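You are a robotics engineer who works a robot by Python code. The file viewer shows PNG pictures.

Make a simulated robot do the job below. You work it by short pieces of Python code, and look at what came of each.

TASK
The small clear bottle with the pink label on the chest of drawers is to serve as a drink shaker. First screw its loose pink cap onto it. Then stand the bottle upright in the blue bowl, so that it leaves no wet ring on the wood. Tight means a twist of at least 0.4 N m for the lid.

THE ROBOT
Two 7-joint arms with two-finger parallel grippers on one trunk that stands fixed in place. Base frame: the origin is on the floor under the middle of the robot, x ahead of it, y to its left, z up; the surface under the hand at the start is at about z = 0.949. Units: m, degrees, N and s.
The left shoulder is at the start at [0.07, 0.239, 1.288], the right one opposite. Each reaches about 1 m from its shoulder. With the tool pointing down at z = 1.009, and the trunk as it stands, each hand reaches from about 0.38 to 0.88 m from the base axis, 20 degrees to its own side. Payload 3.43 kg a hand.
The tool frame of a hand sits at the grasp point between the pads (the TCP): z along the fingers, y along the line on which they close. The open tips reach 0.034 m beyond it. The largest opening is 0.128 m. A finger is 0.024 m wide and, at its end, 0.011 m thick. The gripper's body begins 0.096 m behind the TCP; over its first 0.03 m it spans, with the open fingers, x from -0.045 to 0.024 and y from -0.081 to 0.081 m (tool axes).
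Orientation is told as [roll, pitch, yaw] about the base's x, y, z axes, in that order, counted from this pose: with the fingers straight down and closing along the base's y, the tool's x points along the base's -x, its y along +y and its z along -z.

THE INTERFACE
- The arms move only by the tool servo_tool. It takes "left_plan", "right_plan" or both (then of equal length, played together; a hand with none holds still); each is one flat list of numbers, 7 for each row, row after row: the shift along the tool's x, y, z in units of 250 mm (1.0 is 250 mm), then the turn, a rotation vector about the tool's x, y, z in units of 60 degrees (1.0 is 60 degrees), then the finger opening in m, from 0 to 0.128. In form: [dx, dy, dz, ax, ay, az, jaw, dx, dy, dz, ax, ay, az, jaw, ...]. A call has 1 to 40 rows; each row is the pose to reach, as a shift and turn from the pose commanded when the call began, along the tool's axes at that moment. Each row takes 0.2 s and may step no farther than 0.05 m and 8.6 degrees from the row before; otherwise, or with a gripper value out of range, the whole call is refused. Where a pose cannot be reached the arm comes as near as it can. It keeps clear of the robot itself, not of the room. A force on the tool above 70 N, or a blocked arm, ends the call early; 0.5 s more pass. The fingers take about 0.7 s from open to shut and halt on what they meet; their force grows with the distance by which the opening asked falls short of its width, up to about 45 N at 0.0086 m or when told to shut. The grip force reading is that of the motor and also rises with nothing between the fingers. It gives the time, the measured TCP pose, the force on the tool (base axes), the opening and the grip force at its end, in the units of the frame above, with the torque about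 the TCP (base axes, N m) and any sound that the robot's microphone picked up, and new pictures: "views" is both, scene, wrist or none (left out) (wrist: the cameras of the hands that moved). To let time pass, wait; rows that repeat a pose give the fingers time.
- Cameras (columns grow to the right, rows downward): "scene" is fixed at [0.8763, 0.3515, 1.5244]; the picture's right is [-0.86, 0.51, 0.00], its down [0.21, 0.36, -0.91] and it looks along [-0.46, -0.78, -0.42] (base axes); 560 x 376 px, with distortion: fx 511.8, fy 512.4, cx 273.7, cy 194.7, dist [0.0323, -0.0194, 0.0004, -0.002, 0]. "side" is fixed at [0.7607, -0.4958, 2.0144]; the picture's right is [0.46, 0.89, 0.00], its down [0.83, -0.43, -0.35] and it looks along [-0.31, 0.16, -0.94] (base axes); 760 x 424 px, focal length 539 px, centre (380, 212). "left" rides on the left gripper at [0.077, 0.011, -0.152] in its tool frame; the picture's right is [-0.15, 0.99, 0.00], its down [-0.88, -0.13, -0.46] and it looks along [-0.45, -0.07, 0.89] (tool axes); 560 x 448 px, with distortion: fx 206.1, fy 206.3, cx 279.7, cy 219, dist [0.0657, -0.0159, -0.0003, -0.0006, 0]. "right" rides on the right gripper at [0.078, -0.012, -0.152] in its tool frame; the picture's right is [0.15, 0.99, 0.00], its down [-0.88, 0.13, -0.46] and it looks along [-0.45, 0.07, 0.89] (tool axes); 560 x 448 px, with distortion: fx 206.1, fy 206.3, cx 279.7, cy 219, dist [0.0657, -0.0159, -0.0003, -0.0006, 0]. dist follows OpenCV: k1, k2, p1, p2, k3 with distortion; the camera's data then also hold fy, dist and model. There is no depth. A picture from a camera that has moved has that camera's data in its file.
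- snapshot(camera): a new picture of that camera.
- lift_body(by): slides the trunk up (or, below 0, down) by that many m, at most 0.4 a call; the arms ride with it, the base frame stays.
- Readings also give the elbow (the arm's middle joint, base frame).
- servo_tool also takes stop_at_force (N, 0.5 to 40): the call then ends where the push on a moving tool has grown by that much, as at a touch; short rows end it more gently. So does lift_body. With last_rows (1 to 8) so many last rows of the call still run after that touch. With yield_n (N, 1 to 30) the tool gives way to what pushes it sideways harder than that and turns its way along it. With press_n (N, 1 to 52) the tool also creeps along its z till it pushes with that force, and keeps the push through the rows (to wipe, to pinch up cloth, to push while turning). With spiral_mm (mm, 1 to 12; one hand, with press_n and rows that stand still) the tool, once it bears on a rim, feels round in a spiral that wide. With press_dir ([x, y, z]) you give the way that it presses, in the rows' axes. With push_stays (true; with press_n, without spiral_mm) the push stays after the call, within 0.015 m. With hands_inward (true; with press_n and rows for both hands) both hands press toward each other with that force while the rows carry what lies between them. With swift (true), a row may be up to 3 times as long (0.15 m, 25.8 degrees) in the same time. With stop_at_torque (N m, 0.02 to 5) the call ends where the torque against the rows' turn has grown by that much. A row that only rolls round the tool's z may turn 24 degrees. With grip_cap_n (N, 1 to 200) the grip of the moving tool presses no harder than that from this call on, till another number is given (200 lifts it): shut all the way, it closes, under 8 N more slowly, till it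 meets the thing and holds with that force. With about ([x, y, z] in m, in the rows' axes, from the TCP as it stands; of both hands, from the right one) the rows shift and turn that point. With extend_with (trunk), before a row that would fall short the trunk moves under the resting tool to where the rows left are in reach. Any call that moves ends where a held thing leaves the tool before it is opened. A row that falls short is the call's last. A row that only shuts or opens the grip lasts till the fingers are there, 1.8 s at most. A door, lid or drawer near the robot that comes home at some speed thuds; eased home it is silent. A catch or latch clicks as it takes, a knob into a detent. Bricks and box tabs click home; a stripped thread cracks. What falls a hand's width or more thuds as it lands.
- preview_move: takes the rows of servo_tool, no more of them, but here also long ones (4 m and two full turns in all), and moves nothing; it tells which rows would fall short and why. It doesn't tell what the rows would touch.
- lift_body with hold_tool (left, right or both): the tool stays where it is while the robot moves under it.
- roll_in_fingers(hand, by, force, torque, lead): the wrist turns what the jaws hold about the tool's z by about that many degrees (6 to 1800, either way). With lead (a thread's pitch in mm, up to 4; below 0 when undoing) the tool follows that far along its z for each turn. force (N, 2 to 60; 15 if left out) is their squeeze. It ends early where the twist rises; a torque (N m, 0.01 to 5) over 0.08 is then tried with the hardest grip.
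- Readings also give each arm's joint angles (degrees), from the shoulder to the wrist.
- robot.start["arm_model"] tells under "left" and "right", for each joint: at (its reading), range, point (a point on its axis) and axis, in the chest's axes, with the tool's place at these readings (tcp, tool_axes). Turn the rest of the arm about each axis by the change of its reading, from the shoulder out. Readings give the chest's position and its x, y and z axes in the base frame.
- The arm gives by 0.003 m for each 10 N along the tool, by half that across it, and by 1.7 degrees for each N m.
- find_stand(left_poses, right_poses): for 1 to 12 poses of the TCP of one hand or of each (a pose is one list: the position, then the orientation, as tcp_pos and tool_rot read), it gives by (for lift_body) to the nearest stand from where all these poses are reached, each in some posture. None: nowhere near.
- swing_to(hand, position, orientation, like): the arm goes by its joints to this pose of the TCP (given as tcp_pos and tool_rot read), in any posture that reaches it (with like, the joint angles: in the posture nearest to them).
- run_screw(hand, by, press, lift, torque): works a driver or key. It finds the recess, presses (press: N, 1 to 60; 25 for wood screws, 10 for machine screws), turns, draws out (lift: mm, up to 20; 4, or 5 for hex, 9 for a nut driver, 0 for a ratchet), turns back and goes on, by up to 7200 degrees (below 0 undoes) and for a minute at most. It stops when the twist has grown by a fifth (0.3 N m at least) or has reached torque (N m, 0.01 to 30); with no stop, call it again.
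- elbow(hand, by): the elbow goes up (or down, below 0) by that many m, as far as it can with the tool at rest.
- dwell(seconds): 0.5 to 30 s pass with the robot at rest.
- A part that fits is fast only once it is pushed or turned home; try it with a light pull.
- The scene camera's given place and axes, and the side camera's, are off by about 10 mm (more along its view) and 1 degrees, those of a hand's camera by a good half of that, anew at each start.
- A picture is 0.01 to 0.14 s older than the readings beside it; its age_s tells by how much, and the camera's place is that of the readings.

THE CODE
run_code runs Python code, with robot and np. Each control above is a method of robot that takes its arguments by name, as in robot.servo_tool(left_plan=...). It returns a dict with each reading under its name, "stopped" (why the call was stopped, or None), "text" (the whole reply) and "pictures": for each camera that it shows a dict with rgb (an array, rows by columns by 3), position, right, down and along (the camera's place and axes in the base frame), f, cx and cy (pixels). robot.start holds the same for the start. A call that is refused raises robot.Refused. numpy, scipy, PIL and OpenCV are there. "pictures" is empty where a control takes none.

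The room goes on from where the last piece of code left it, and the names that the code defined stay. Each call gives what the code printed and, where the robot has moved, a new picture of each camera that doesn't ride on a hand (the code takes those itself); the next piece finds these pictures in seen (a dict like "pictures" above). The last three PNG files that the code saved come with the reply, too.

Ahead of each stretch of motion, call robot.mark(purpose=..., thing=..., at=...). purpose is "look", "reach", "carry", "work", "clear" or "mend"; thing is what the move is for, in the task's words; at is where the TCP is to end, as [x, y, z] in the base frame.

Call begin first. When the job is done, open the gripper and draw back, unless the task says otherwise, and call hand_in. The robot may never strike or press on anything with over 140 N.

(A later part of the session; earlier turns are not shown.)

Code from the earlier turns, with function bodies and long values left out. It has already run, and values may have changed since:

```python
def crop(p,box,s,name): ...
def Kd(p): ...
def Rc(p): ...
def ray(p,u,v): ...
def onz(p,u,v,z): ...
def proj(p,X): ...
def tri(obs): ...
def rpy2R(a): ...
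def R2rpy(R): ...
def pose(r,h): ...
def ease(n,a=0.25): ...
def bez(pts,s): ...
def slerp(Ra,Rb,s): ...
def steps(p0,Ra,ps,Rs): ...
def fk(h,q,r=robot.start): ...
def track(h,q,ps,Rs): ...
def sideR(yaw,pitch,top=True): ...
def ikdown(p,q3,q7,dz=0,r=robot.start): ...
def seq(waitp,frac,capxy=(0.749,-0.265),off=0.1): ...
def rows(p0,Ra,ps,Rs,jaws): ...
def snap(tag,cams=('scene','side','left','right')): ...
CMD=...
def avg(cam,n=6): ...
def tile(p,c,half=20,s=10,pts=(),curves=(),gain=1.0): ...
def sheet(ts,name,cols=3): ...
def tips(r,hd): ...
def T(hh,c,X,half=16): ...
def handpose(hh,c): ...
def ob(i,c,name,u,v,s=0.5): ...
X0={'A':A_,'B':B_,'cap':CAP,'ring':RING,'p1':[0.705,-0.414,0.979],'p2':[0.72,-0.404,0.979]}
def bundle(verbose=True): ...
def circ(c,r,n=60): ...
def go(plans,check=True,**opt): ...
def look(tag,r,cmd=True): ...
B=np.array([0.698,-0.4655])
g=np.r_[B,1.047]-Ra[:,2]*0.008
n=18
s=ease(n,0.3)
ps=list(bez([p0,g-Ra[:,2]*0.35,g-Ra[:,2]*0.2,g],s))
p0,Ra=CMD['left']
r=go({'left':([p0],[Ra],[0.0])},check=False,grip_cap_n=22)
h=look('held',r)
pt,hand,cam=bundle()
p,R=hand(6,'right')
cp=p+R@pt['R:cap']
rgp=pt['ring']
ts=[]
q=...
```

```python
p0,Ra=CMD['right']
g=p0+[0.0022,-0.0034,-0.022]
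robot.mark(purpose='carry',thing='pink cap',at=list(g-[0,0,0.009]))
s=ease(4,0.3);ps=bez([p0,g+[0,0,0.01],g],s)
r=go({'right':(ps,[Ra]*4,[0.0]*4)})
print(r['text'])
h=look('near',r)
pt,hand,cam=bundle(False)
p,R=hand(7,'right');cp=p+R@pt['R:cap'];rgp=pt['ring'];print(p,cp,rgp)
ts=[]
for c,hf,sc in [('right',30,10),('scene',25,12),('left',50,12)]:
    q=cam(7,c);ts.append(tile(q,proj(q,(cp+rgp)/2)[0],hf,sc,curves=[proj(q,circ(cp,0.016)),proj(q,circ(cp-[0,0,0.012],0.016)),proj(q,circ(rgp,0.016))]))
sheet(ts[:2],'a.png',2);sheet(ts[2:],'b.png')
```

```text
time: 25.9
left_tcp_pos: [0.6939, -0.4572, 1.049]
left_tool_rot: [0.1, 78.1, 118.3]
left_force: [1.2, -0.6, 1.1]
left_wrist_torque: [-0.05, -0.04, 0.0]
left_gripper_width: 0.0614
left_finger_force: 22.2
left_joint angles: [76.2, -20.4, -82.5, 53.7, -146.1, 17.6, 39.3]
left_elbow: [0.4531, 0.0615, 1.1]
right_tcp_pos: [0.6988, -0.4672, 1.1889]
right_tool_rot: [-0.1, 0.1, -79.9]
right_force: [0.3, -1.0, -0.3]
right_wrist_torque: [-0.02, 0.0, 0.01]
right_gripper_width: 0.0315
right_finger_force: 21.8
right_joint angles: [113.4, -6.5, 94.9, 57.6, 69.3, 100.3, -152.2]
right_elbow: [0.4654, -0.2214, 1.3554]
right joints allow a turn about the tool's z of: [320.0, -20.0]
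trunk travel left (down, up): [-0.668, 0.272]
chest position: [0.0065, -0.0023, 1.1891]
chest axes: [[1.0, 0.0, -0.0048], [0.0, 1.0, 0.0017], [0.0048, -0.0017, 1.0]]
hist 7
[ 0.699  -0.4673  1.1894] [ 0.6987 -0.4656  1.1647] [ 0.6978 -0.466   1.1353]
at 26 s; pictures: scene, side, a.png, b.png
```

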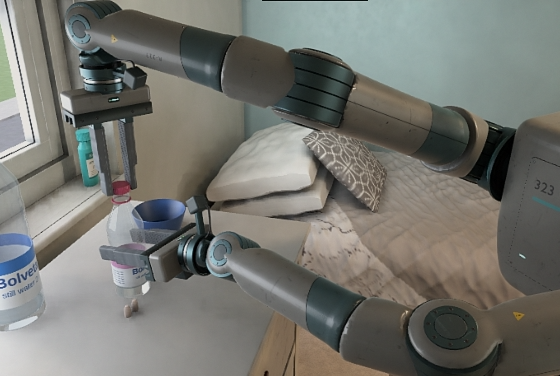

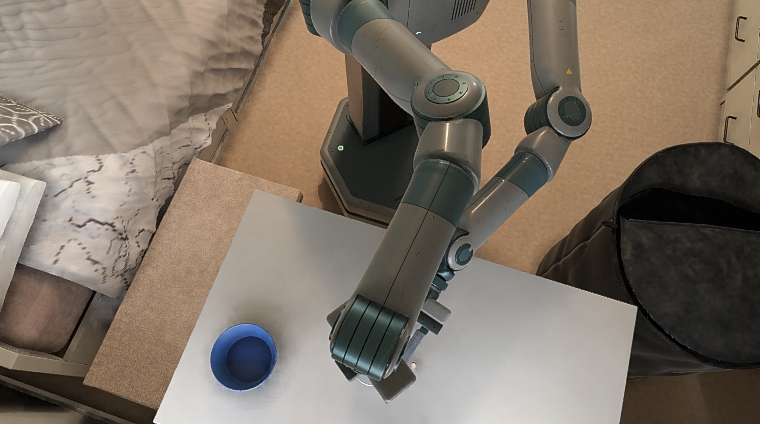

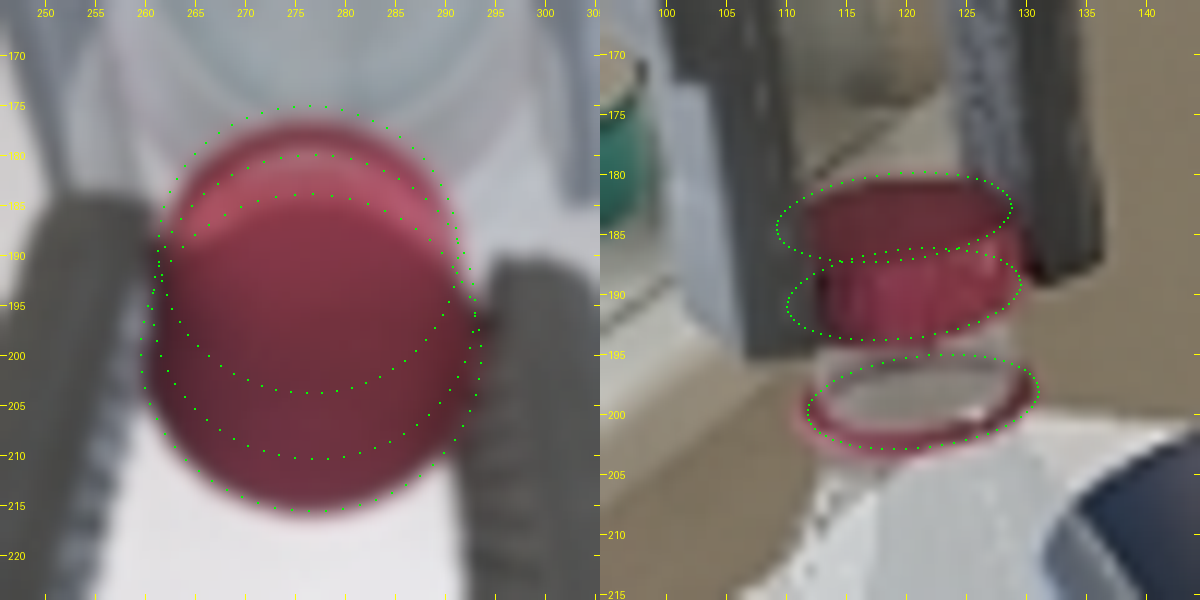

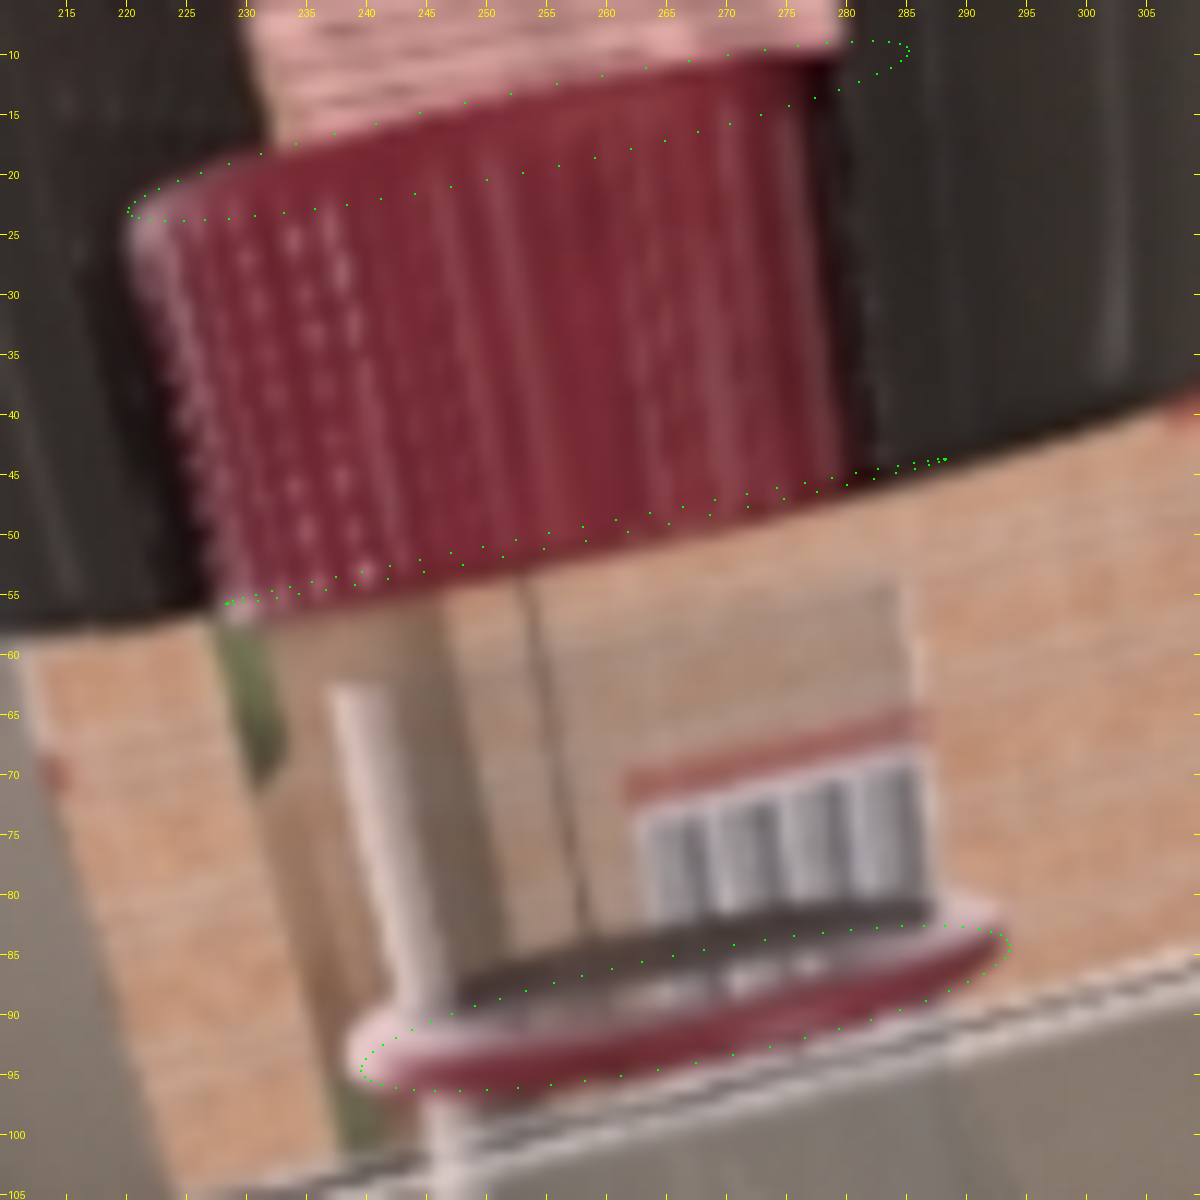

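```python
p0,Ra=CMD['right']
ps=[p0+[-0.0003,-0.0011,-0.002*k] for k in range(1,9)]
XY=ps[0][:2].copy()
r=go({'right':(ps,[Ra]*8,[0.0]*8)},stop_at_force=4)
print(r['text'])
h=look('set',r,cmd=False)
def show(i):
    pt,hand,cam=bundle(False)
    p,R=hand(i,'right');cp=p+R@pt['R:cap'];rgp=pt['ring'];print('tcp',p,'cap top',cp,'ring',rgp)
    ts=[]
    for c,hf,sc in [('right',30,10),('scene',25,12),('left',50,10)]:
        q=cam(i,c);ts.append(tile(q,proj(q,rgp+[0,0,0.01])[0],hf,sc,curves=[proj(q,circ(rgp,0.016))]))
    sheet(ts[:2],'a.png',2);sheet(ts[2:],'b.png')
show(8)
```

```text
time: 27.9
left_tcp_pos: [0.6936, -0.4573, 1.049]
left_tool_rot: [0.1, 78.1, 118.3]
left_force: [-2.0, 0.1, 0.8]
left_wrist_torque: [-0.05, -0.07, 0.02]
left_gripper_width: 0.0614
left_finger_force: 22.3
left_joint angles: [76.2, -20.3, -82.5, 53.7, -146.2, 17.6, 39.3]
left_elbow: [0.4531, 0.0615, 1.1]
right_tcp_pos: [0.6965, -0.4683, 1.1781]
right_tool_rot: [0.0, 0.1, -79.9]
right_force: [0.4, -0.4, 1.2]
right_wrist_torque: [-0.01, -0.01, -0.03]
right_gripper_width: 0.0315
right_finger_force: 21.5
right_joint angles: [112.8, -6.8, 95.1, 58.9, 69.6, 99.5, -152.8]
right_elbow: [0.4668, -0.2202, 1.3497]
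right joints allow a turn about the tool's z of: [320.0, -20.0]
trunk travel left (down, up): [-0.669, 0.271]
chest position: [0.0063, -0.0024, 1.1891]
chest axes: [[1.0, 0.0, -0.0047], [0.0, 1.0, 0.0017], [0.0047, -0.0017, 1.0]]
stopped in row 8 (right hand): the force on the tool changed by as much as was asked; the commanded pose now lies on the row's line, as far along as the tool got
hist 8
tcp [ 0.6971 -0.4677  1.179 ] cap top [ 0.6968 -0.466   1.1543] ring [ 0.6978 -0.466   1.1353]
at 28 s; pictures: scene, side, a.png, b.png
```

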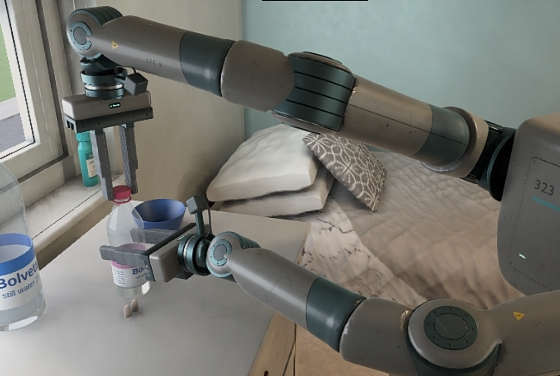

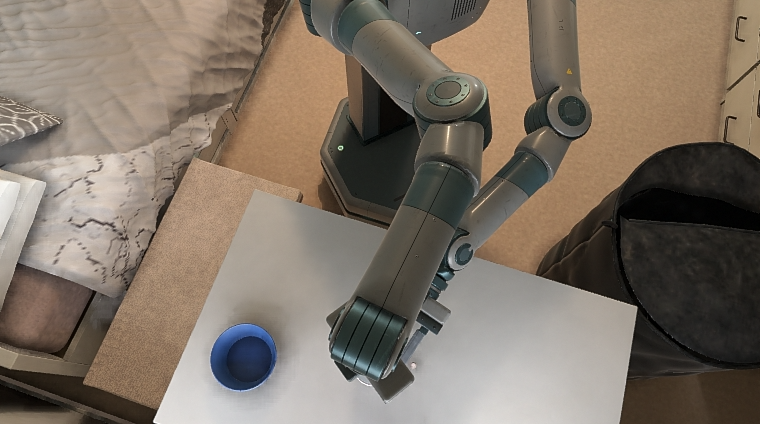

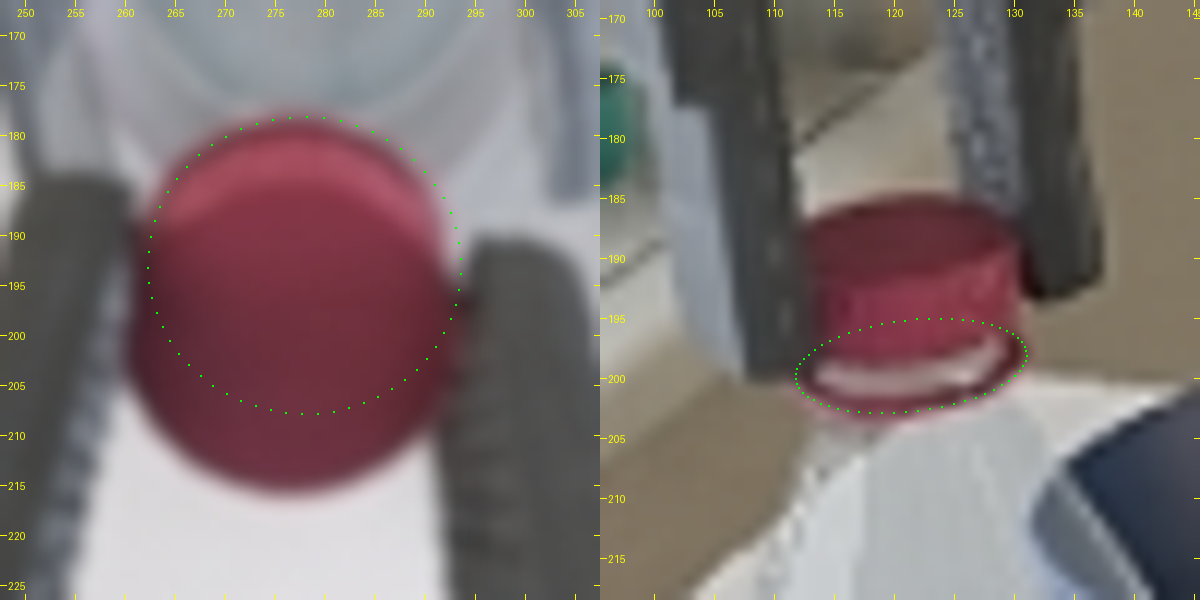

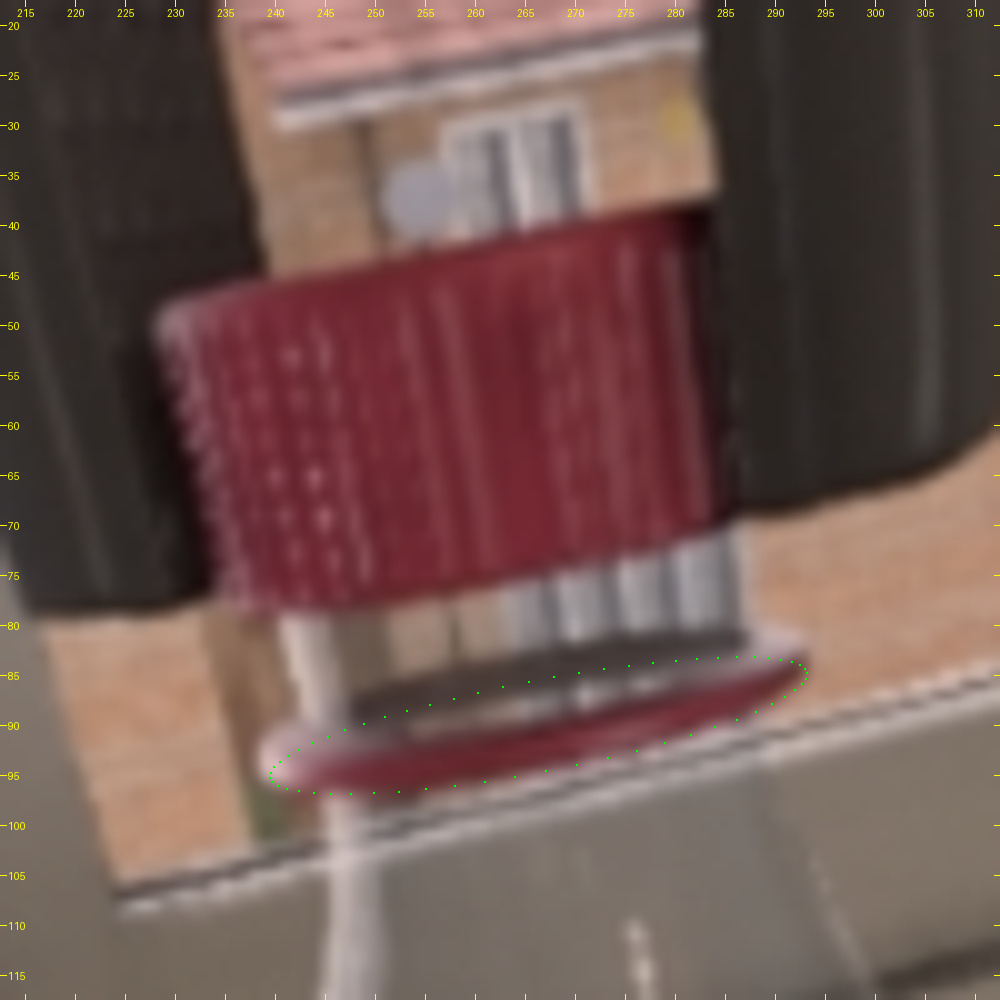

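```python
robot.mark(purpose='work',thing='pink cap',at=[0.698,-0.466,1.175])
n=26
plan=[]
for k in range(1,n+1): plan+=[0,0,0,0,0,12*k/60,0.0]
try:
    r=robot.servo_tool(right_plan=plan,press_n=5,stop_at_torque=0.3,about=[0.0012,0,0.03])
except robot.Refused as e:
    print('refused',e)
    plan=[]
    for k in range(1,38): plan+=[0,0,0,0,0,8.43*k/60,0.0]
    r=robot.servo_tool(right_plan=plan,press_n=5,stop_at_torque=0.3,about=[0.0012,0,0.03])
print(r['text'])
h=look('turn1',r,cmd=False)
def show(h):
    sheet([tile(h['right'],(277,195),50,6),tile(h['scene'],(125,225),75,4)],'a.png',2);sheet([tile(h['left'],(262,68),50,10)],'b.png');crop(h['left'],(140,0,420,300),3,'c.png')
show(h)
```

```text
time: 33.0
left_tcp_pos: [0.6943, -0.4581, 1.0491]
left_tool_rot: [-0.4, 77.9, 118.1]
left_force: [-2.4, -0.7, -0.3]
left_wrist_torque: [0.12, -0.07, 0.57]
left_gripper_width: 0.0612
left_finger_force: 20.9
left_joint angles: [76.1, -20.6, -82.2, 53.5, -146.5, 18.1, 39.2]
left_elbow: [0.4492, 0.0582, 1.0983]
right_tcp_pos: [0.6975, -0.466, 1.1773]
right_tool_rot: [0.0, 0.1, 22.6]
right_force: [1.4, 0.8, 0.8]
right_wrist_torque: [0.01, 0.0, -0.55]
right_gripper_width: 0.0316
right_finger_force: 22.7
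right_joint angles: [105.4, -6.8, 79.6, 59.1, 82.7, 107.9, 102.6]
right_elbow: [0.4826, -0.2181, 1.3068]
right joints allow a turn about the tool's z of: [70.0, -280.0]
trunk travel left (down, up): [-0.669, 0.271]
chest position: [0.0063, -0.0024, 1.1889]
chest axes: [[1.0, -0.0001, -0.0047], [0.0001, 1.0, 0.0017], [0.0047, -0.0017, 1.0]]
stopped in row 24 (right hand): the torque grew by the amount asked; the commanded pose is now the measured one
hist 9
at 33 s; pictures: scene, side, a.png, b.png, c.png
```

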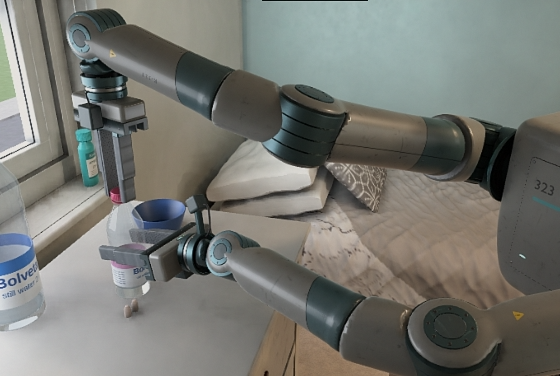

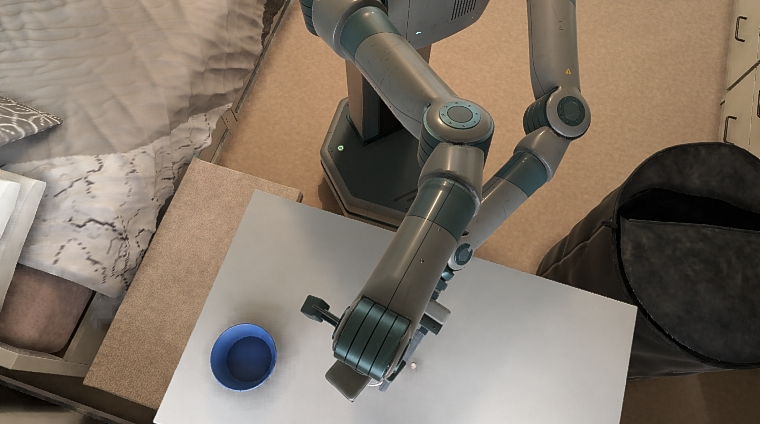

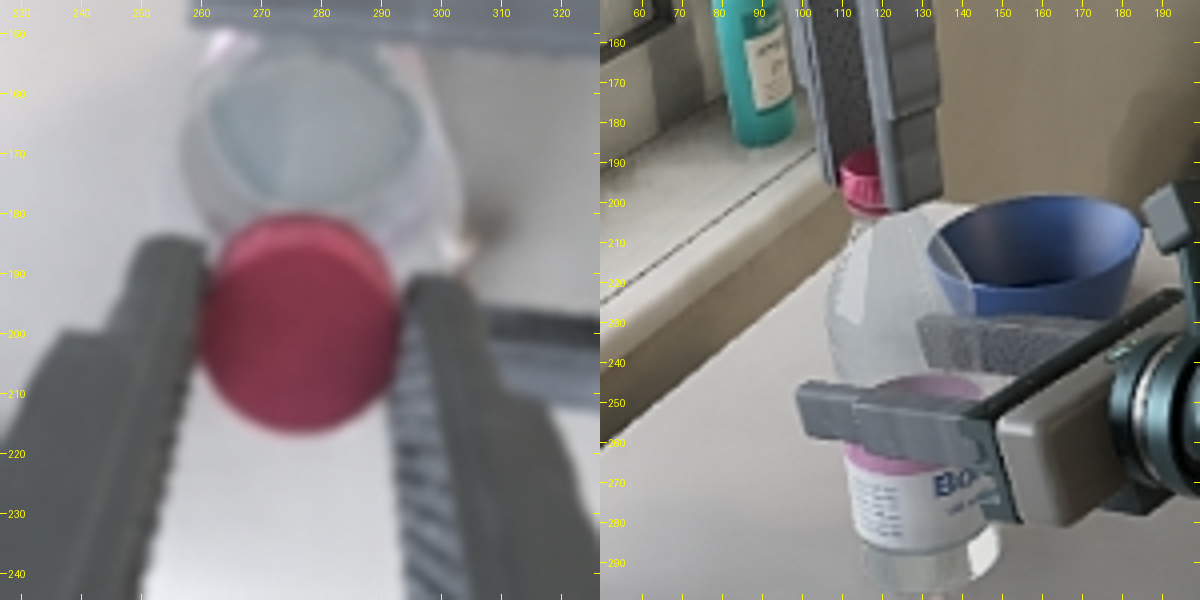

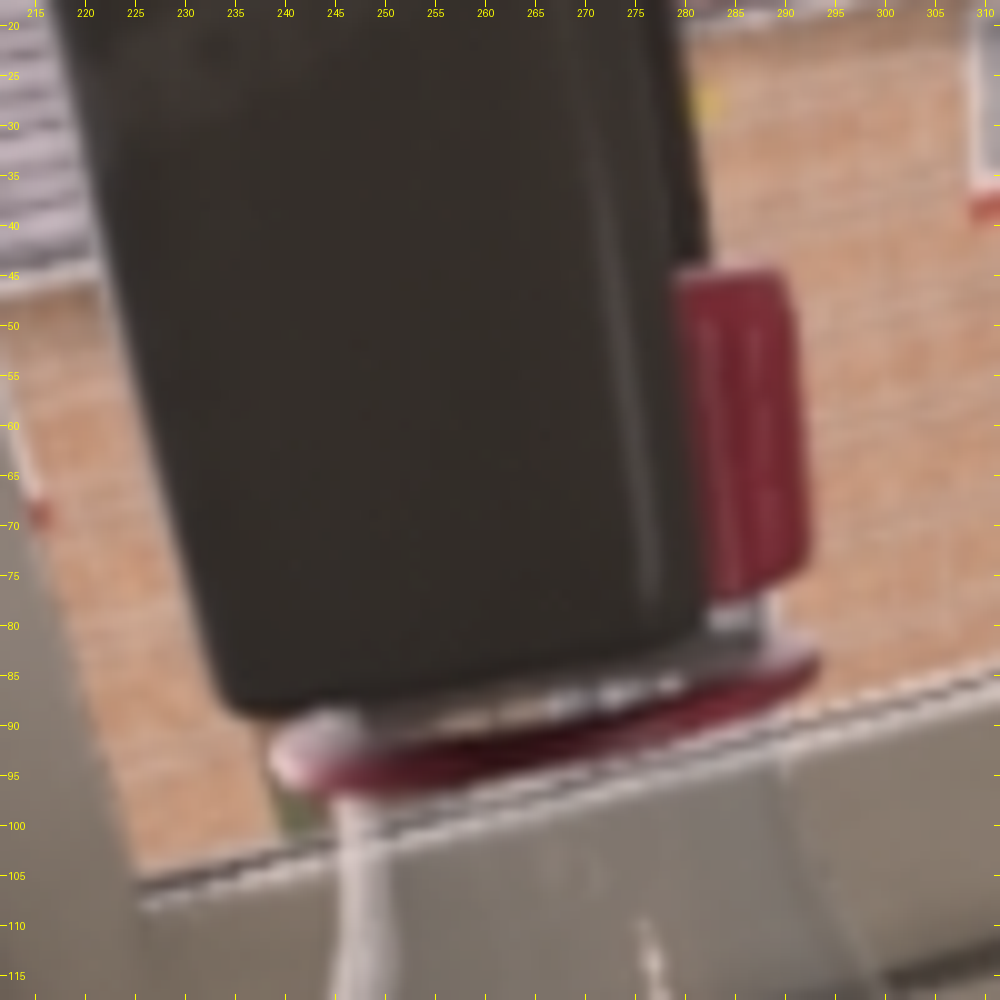

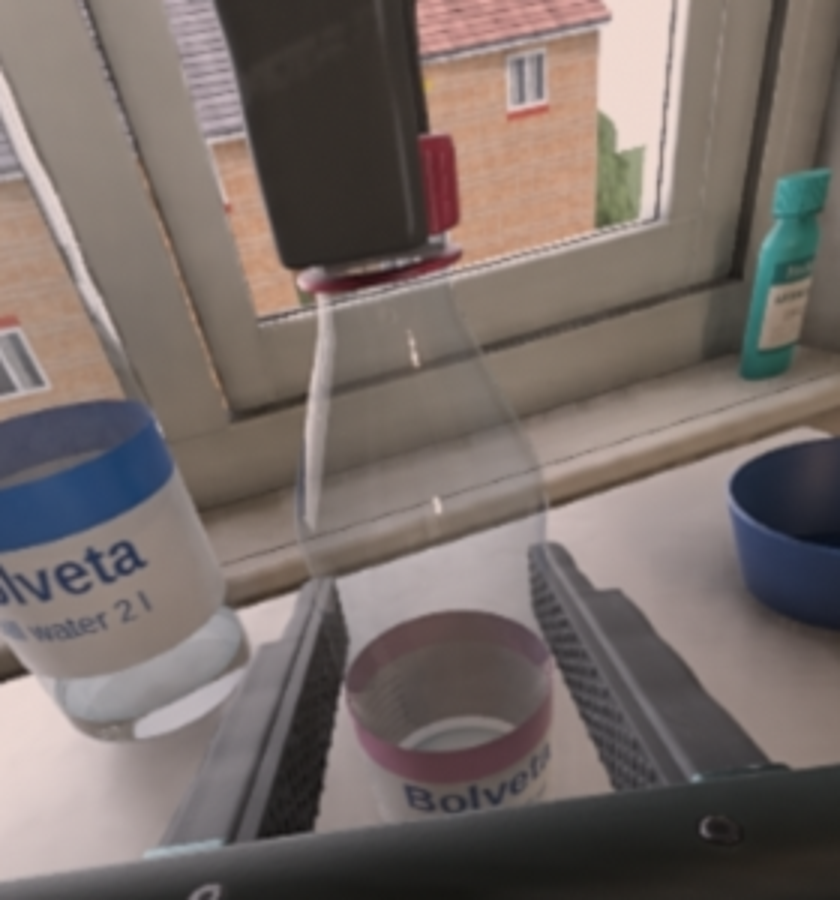

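```python
plan=[]
for k in range(1,9): plan+=[0,0,0,0,0,2*k/60,0.0]
r=robot.servo_tool(right_plan=plan,stop_at_torque=0.12,grip_cap_n=32)
print(r['text'])
h=look('snug',r,cmd=False);show(h)
```

```text
time: 34.2
left_tcp_pos: [0.694, -0.459, 1.0498]
left_tool_rot: [0.2, 77.9, 117.6]
left_force: [-1.4, 0.7, 0.0]
left_wrist_torque: [0.06, -0.03, -0.05]
left_gripper_width: 0.0611
left_finger_force: 20.1
left_joint angles: [77.2, -20.2, -84.1, 53.2, -143.6, 16.3, 38.6]
left_elbow: [0.4519, 0.0601, 1.1061]
right_tcp_pos: [0.6976, -0.4649, 1.1769]
right_tool_rot: [0.1, 0.2, 21.3]
right_force: [0.5, -0.1, 0.9]
right_wrist_torque: [0.04, -0.09, 0.04]
right_gripper_width: 0.0313
right_finger_force: 25.7
right_joint angles: [106.9, -7.2, 83.0, 59.3, 79.9, 106.0, 104.1]
right_elbow: [0.4813, -0.218, 1.3167]
right joints allow a turn about the tool's z of: [60.0, -280.0]
trunk travel left (down, up): [-0.669, 0.271]
chest position: [0.0068, -0.0015, 1.1891]
chest axes: [[1.0, -0.0001, -0.0051], [0.0001, 1.0, 0.0019], [0.0051, -0.0019, 1.0]]
stopped in row 4 (right hand): the torque grew by the amount asked; the commanded pose is now the measured one
hist 10
at 34 s; pictures: scene, side, a.png, b.png, c.png
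```

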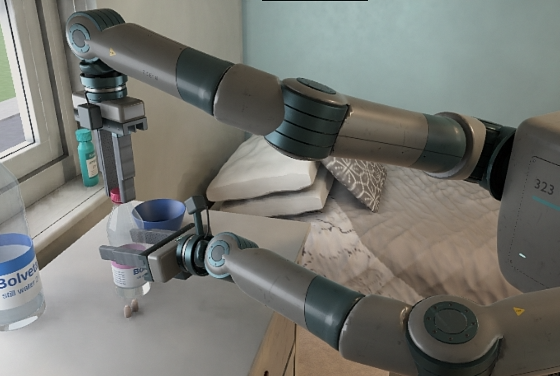

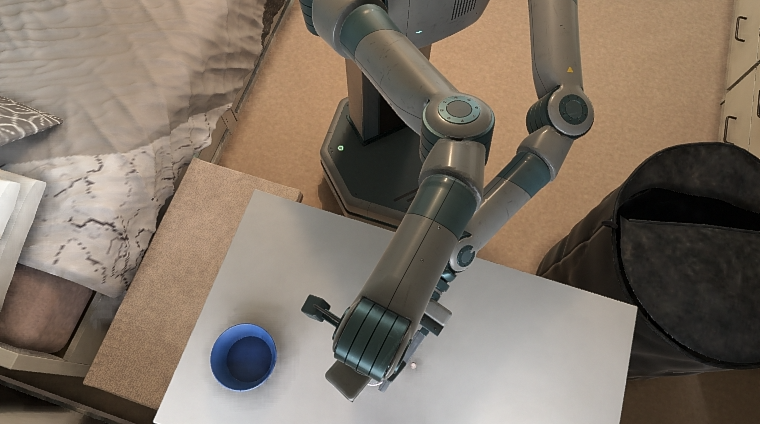

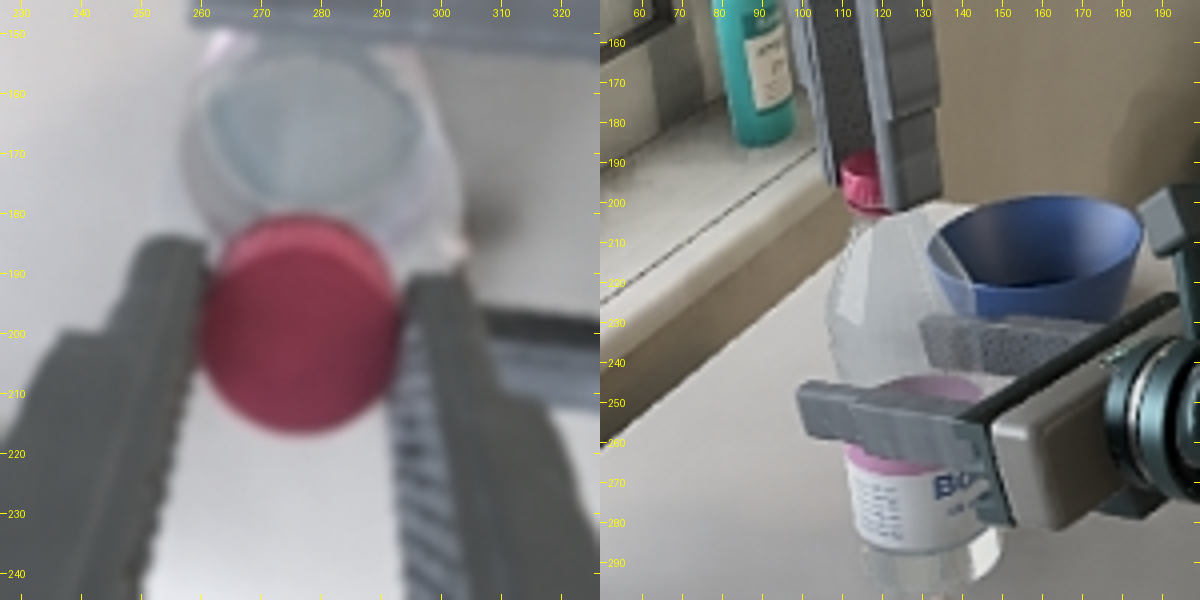

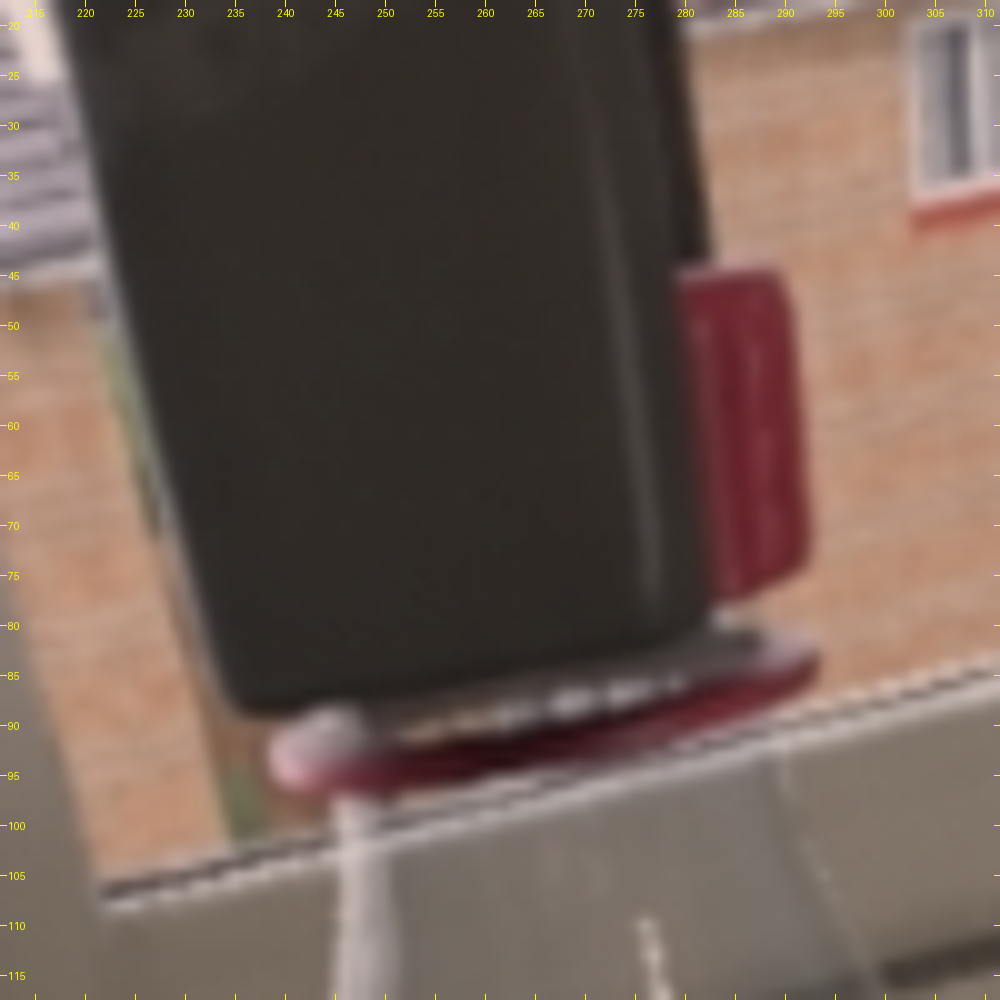

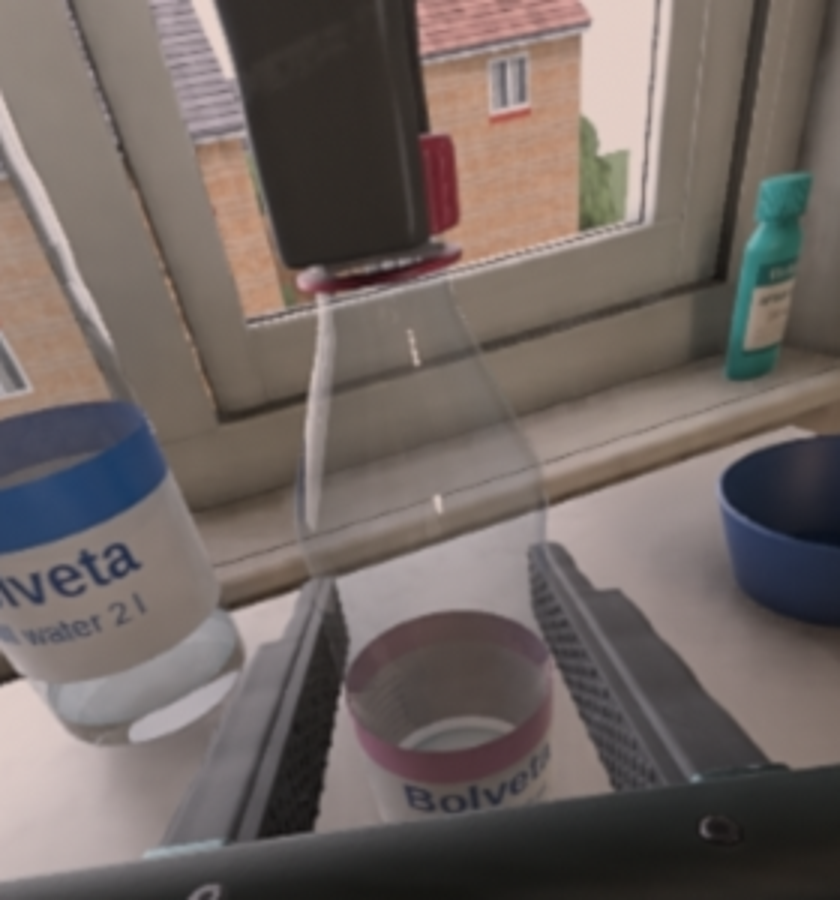

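```python
def twist(deg,n):
    plan=[]
    for k in range(1,n+1): plan+=[0,0,0,0,0,deg*k/n/60,0.0]
    return robot.servo_tool(right_plan=plan)
r=twist(3.5,3)
print(r['text'])
h=look('snug2',r,cmd=False);show(h)
```

```text
time: 35.1
left_tcp_pos: [0.6935, -0.459, 1.0498]
left_tool_rot: [0.8, 77.9, 117.4]
left_force: [0.6, -0.1, -0.4]
left_wrist_torque: [0.04, 0.06, -0.47]
left_gripper_width: 0.0611
left_finger_force: 19.5
left_joint angles: [78.1, -20.1, -85.6, 52.9, -141.2, 14.9, 38.1]
left_elbow: [0.4545, 0.064, 1.1117]
right_tcp_pos: [0.6971, -0.465, 1.1769]
right_tool_rot: [0.1, 0.2, 18.9]
right_force: [-1.3, -0.1, 1.4]
right_wrist_torque: [0.02, 0.06, 0.48]
right_gripper_width: 0.0314
right_finger_force: 27.0
right_joint angles: [108.6, -7.2, 86.6, 59.1, 76.7, 104.2, 107.0]
right_elbow: [0.4752, -0.2174, 1.3266]
right joints allow a turn about the tool's z of: [60.0, -290.0]
trunk travel left (down, up): [-0.669, 0.271]
chest position: [0.0047, -0.002, 1.1889]
chest axes: [[1.0, 0.0, -0.005], [0.0, 1.0, 0.0018], [0.005, -0.0018, 1.0]]
hist 11
at 35 s; pictures: scene, side, a.png, b.png, c.png
```

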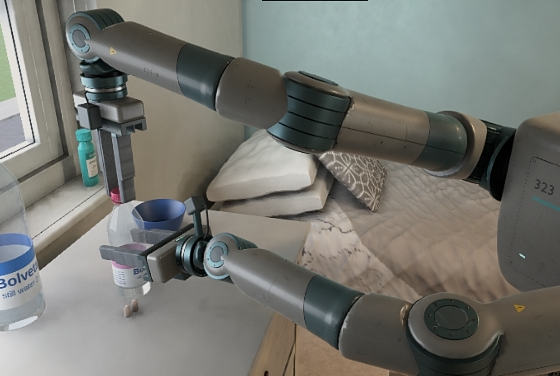

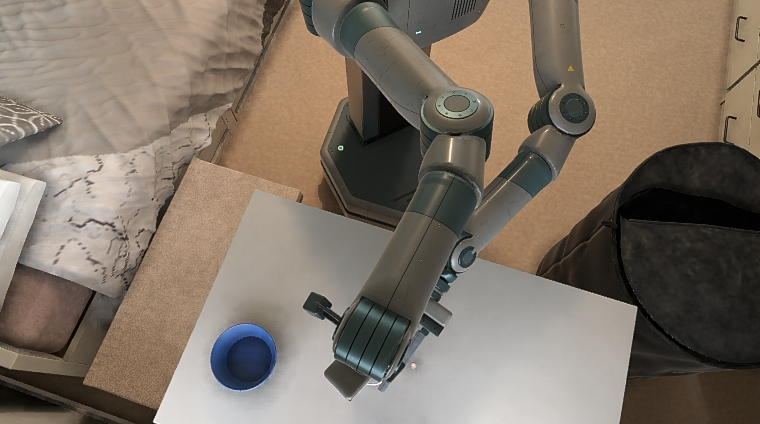

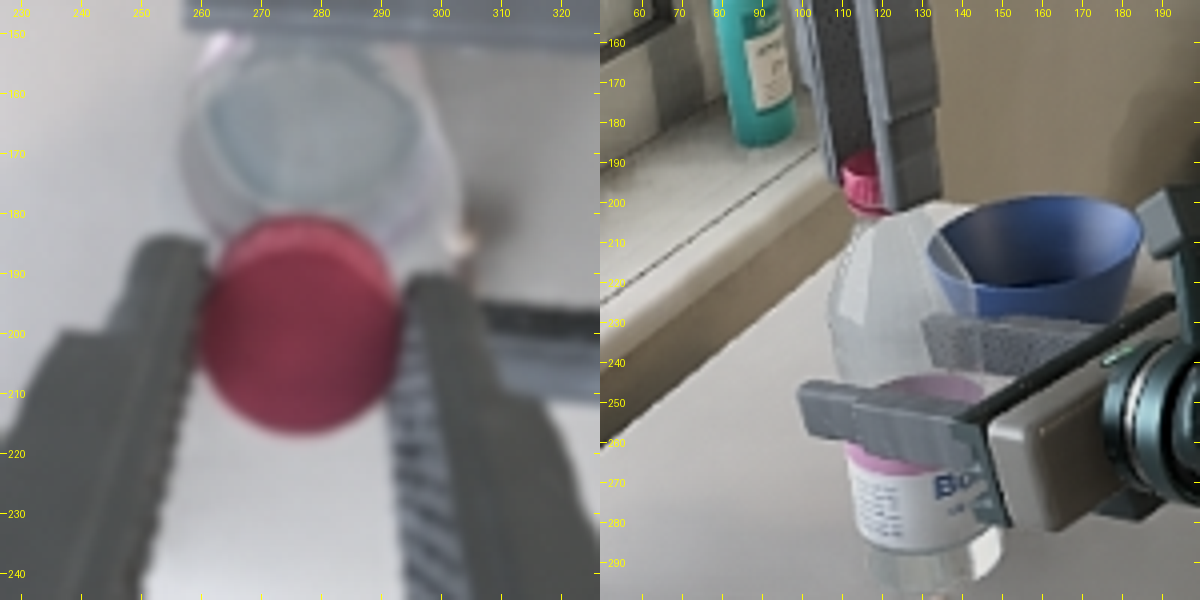

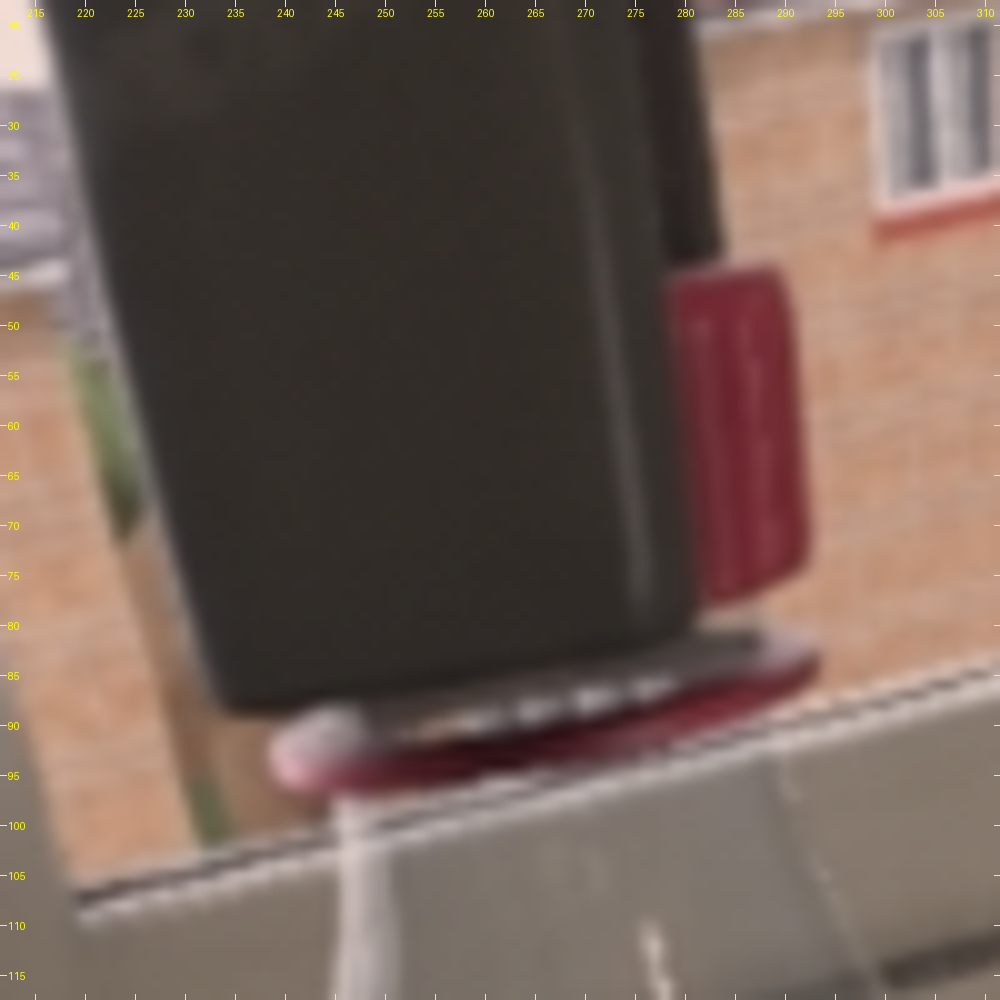

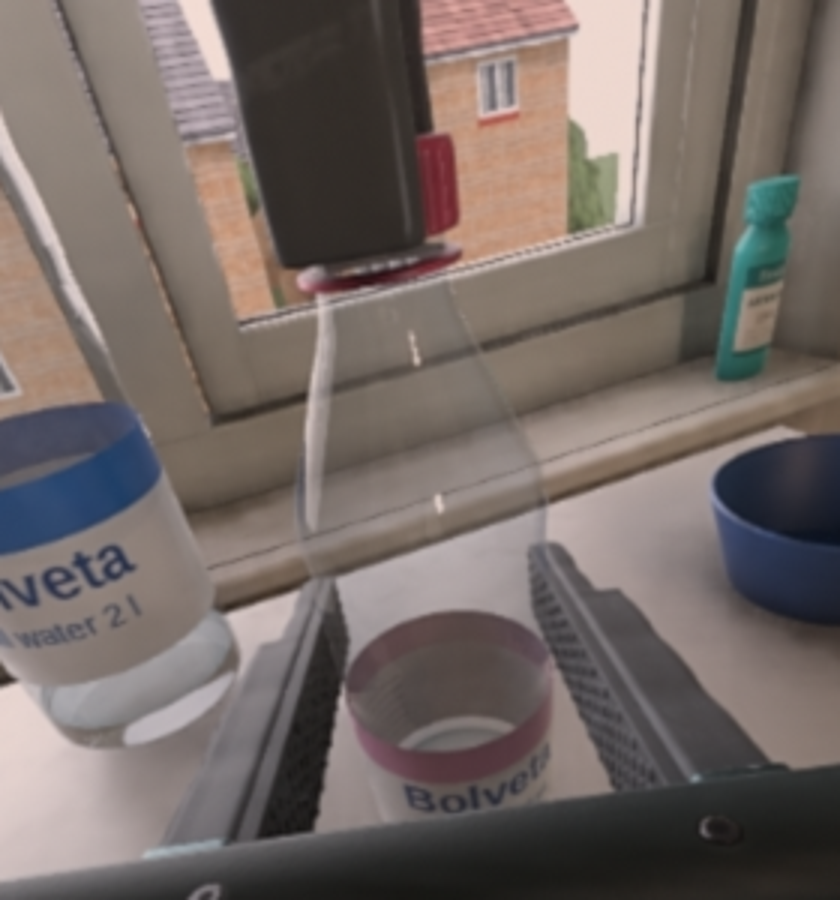

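```python
r=twist(5,3)
print(r['text'])
h=look('snug3',r,cmd=False);show(h)
```

```text
time: 36.1
left_tcp_pos: [0.6942, -0.4593, 1.0487]
left_tool_rot: [1.0, 78.0, 117.3]
left_force: [2.6, -0.8, 0.8]
left_wrist_torque: [0.02, 0.05, -0.61]
left_gripper_width: 0.0612
left_finger_force: 20.0
left_joint angles: [78.3, -20.0, -85.9, 52.9, -140.8, 14.7, 38.1]
left_elbow: [0.4545, 0.0625, 1.114]
right_tcp_pos: [0.6976, -0.4651, 1.1769]
right_tool_rot: [0.3, 0.4, 14.2]
right_force: [-1.2, 0.8, 1.8]
right_wrist_torque: [0.0, -0.02, 0.66]
right_gripper_width: 0.0314
right_finger_force: 26.7
right_joint angles: [108.4, -7.1, 86.3, 58.8, 77.0, 104.4, 111.8]
right_elbow: [0.4744, -0.22, 1.3283]
right joints allow a turn about the tool's z of: [60.0, -300.0]
trunk travel left (down, up): [-0.669, 0.271]
chest position: [0.0047, -0.002, 1.1889]
chest axes: [[1.0, 0.0, -0.005], [0.0, 1.0, 0.0018], [0.005, -0.0018, 1.0]]
hist 12
at 36 s; pictures: scene, side, a.png, b.png, c.png
```

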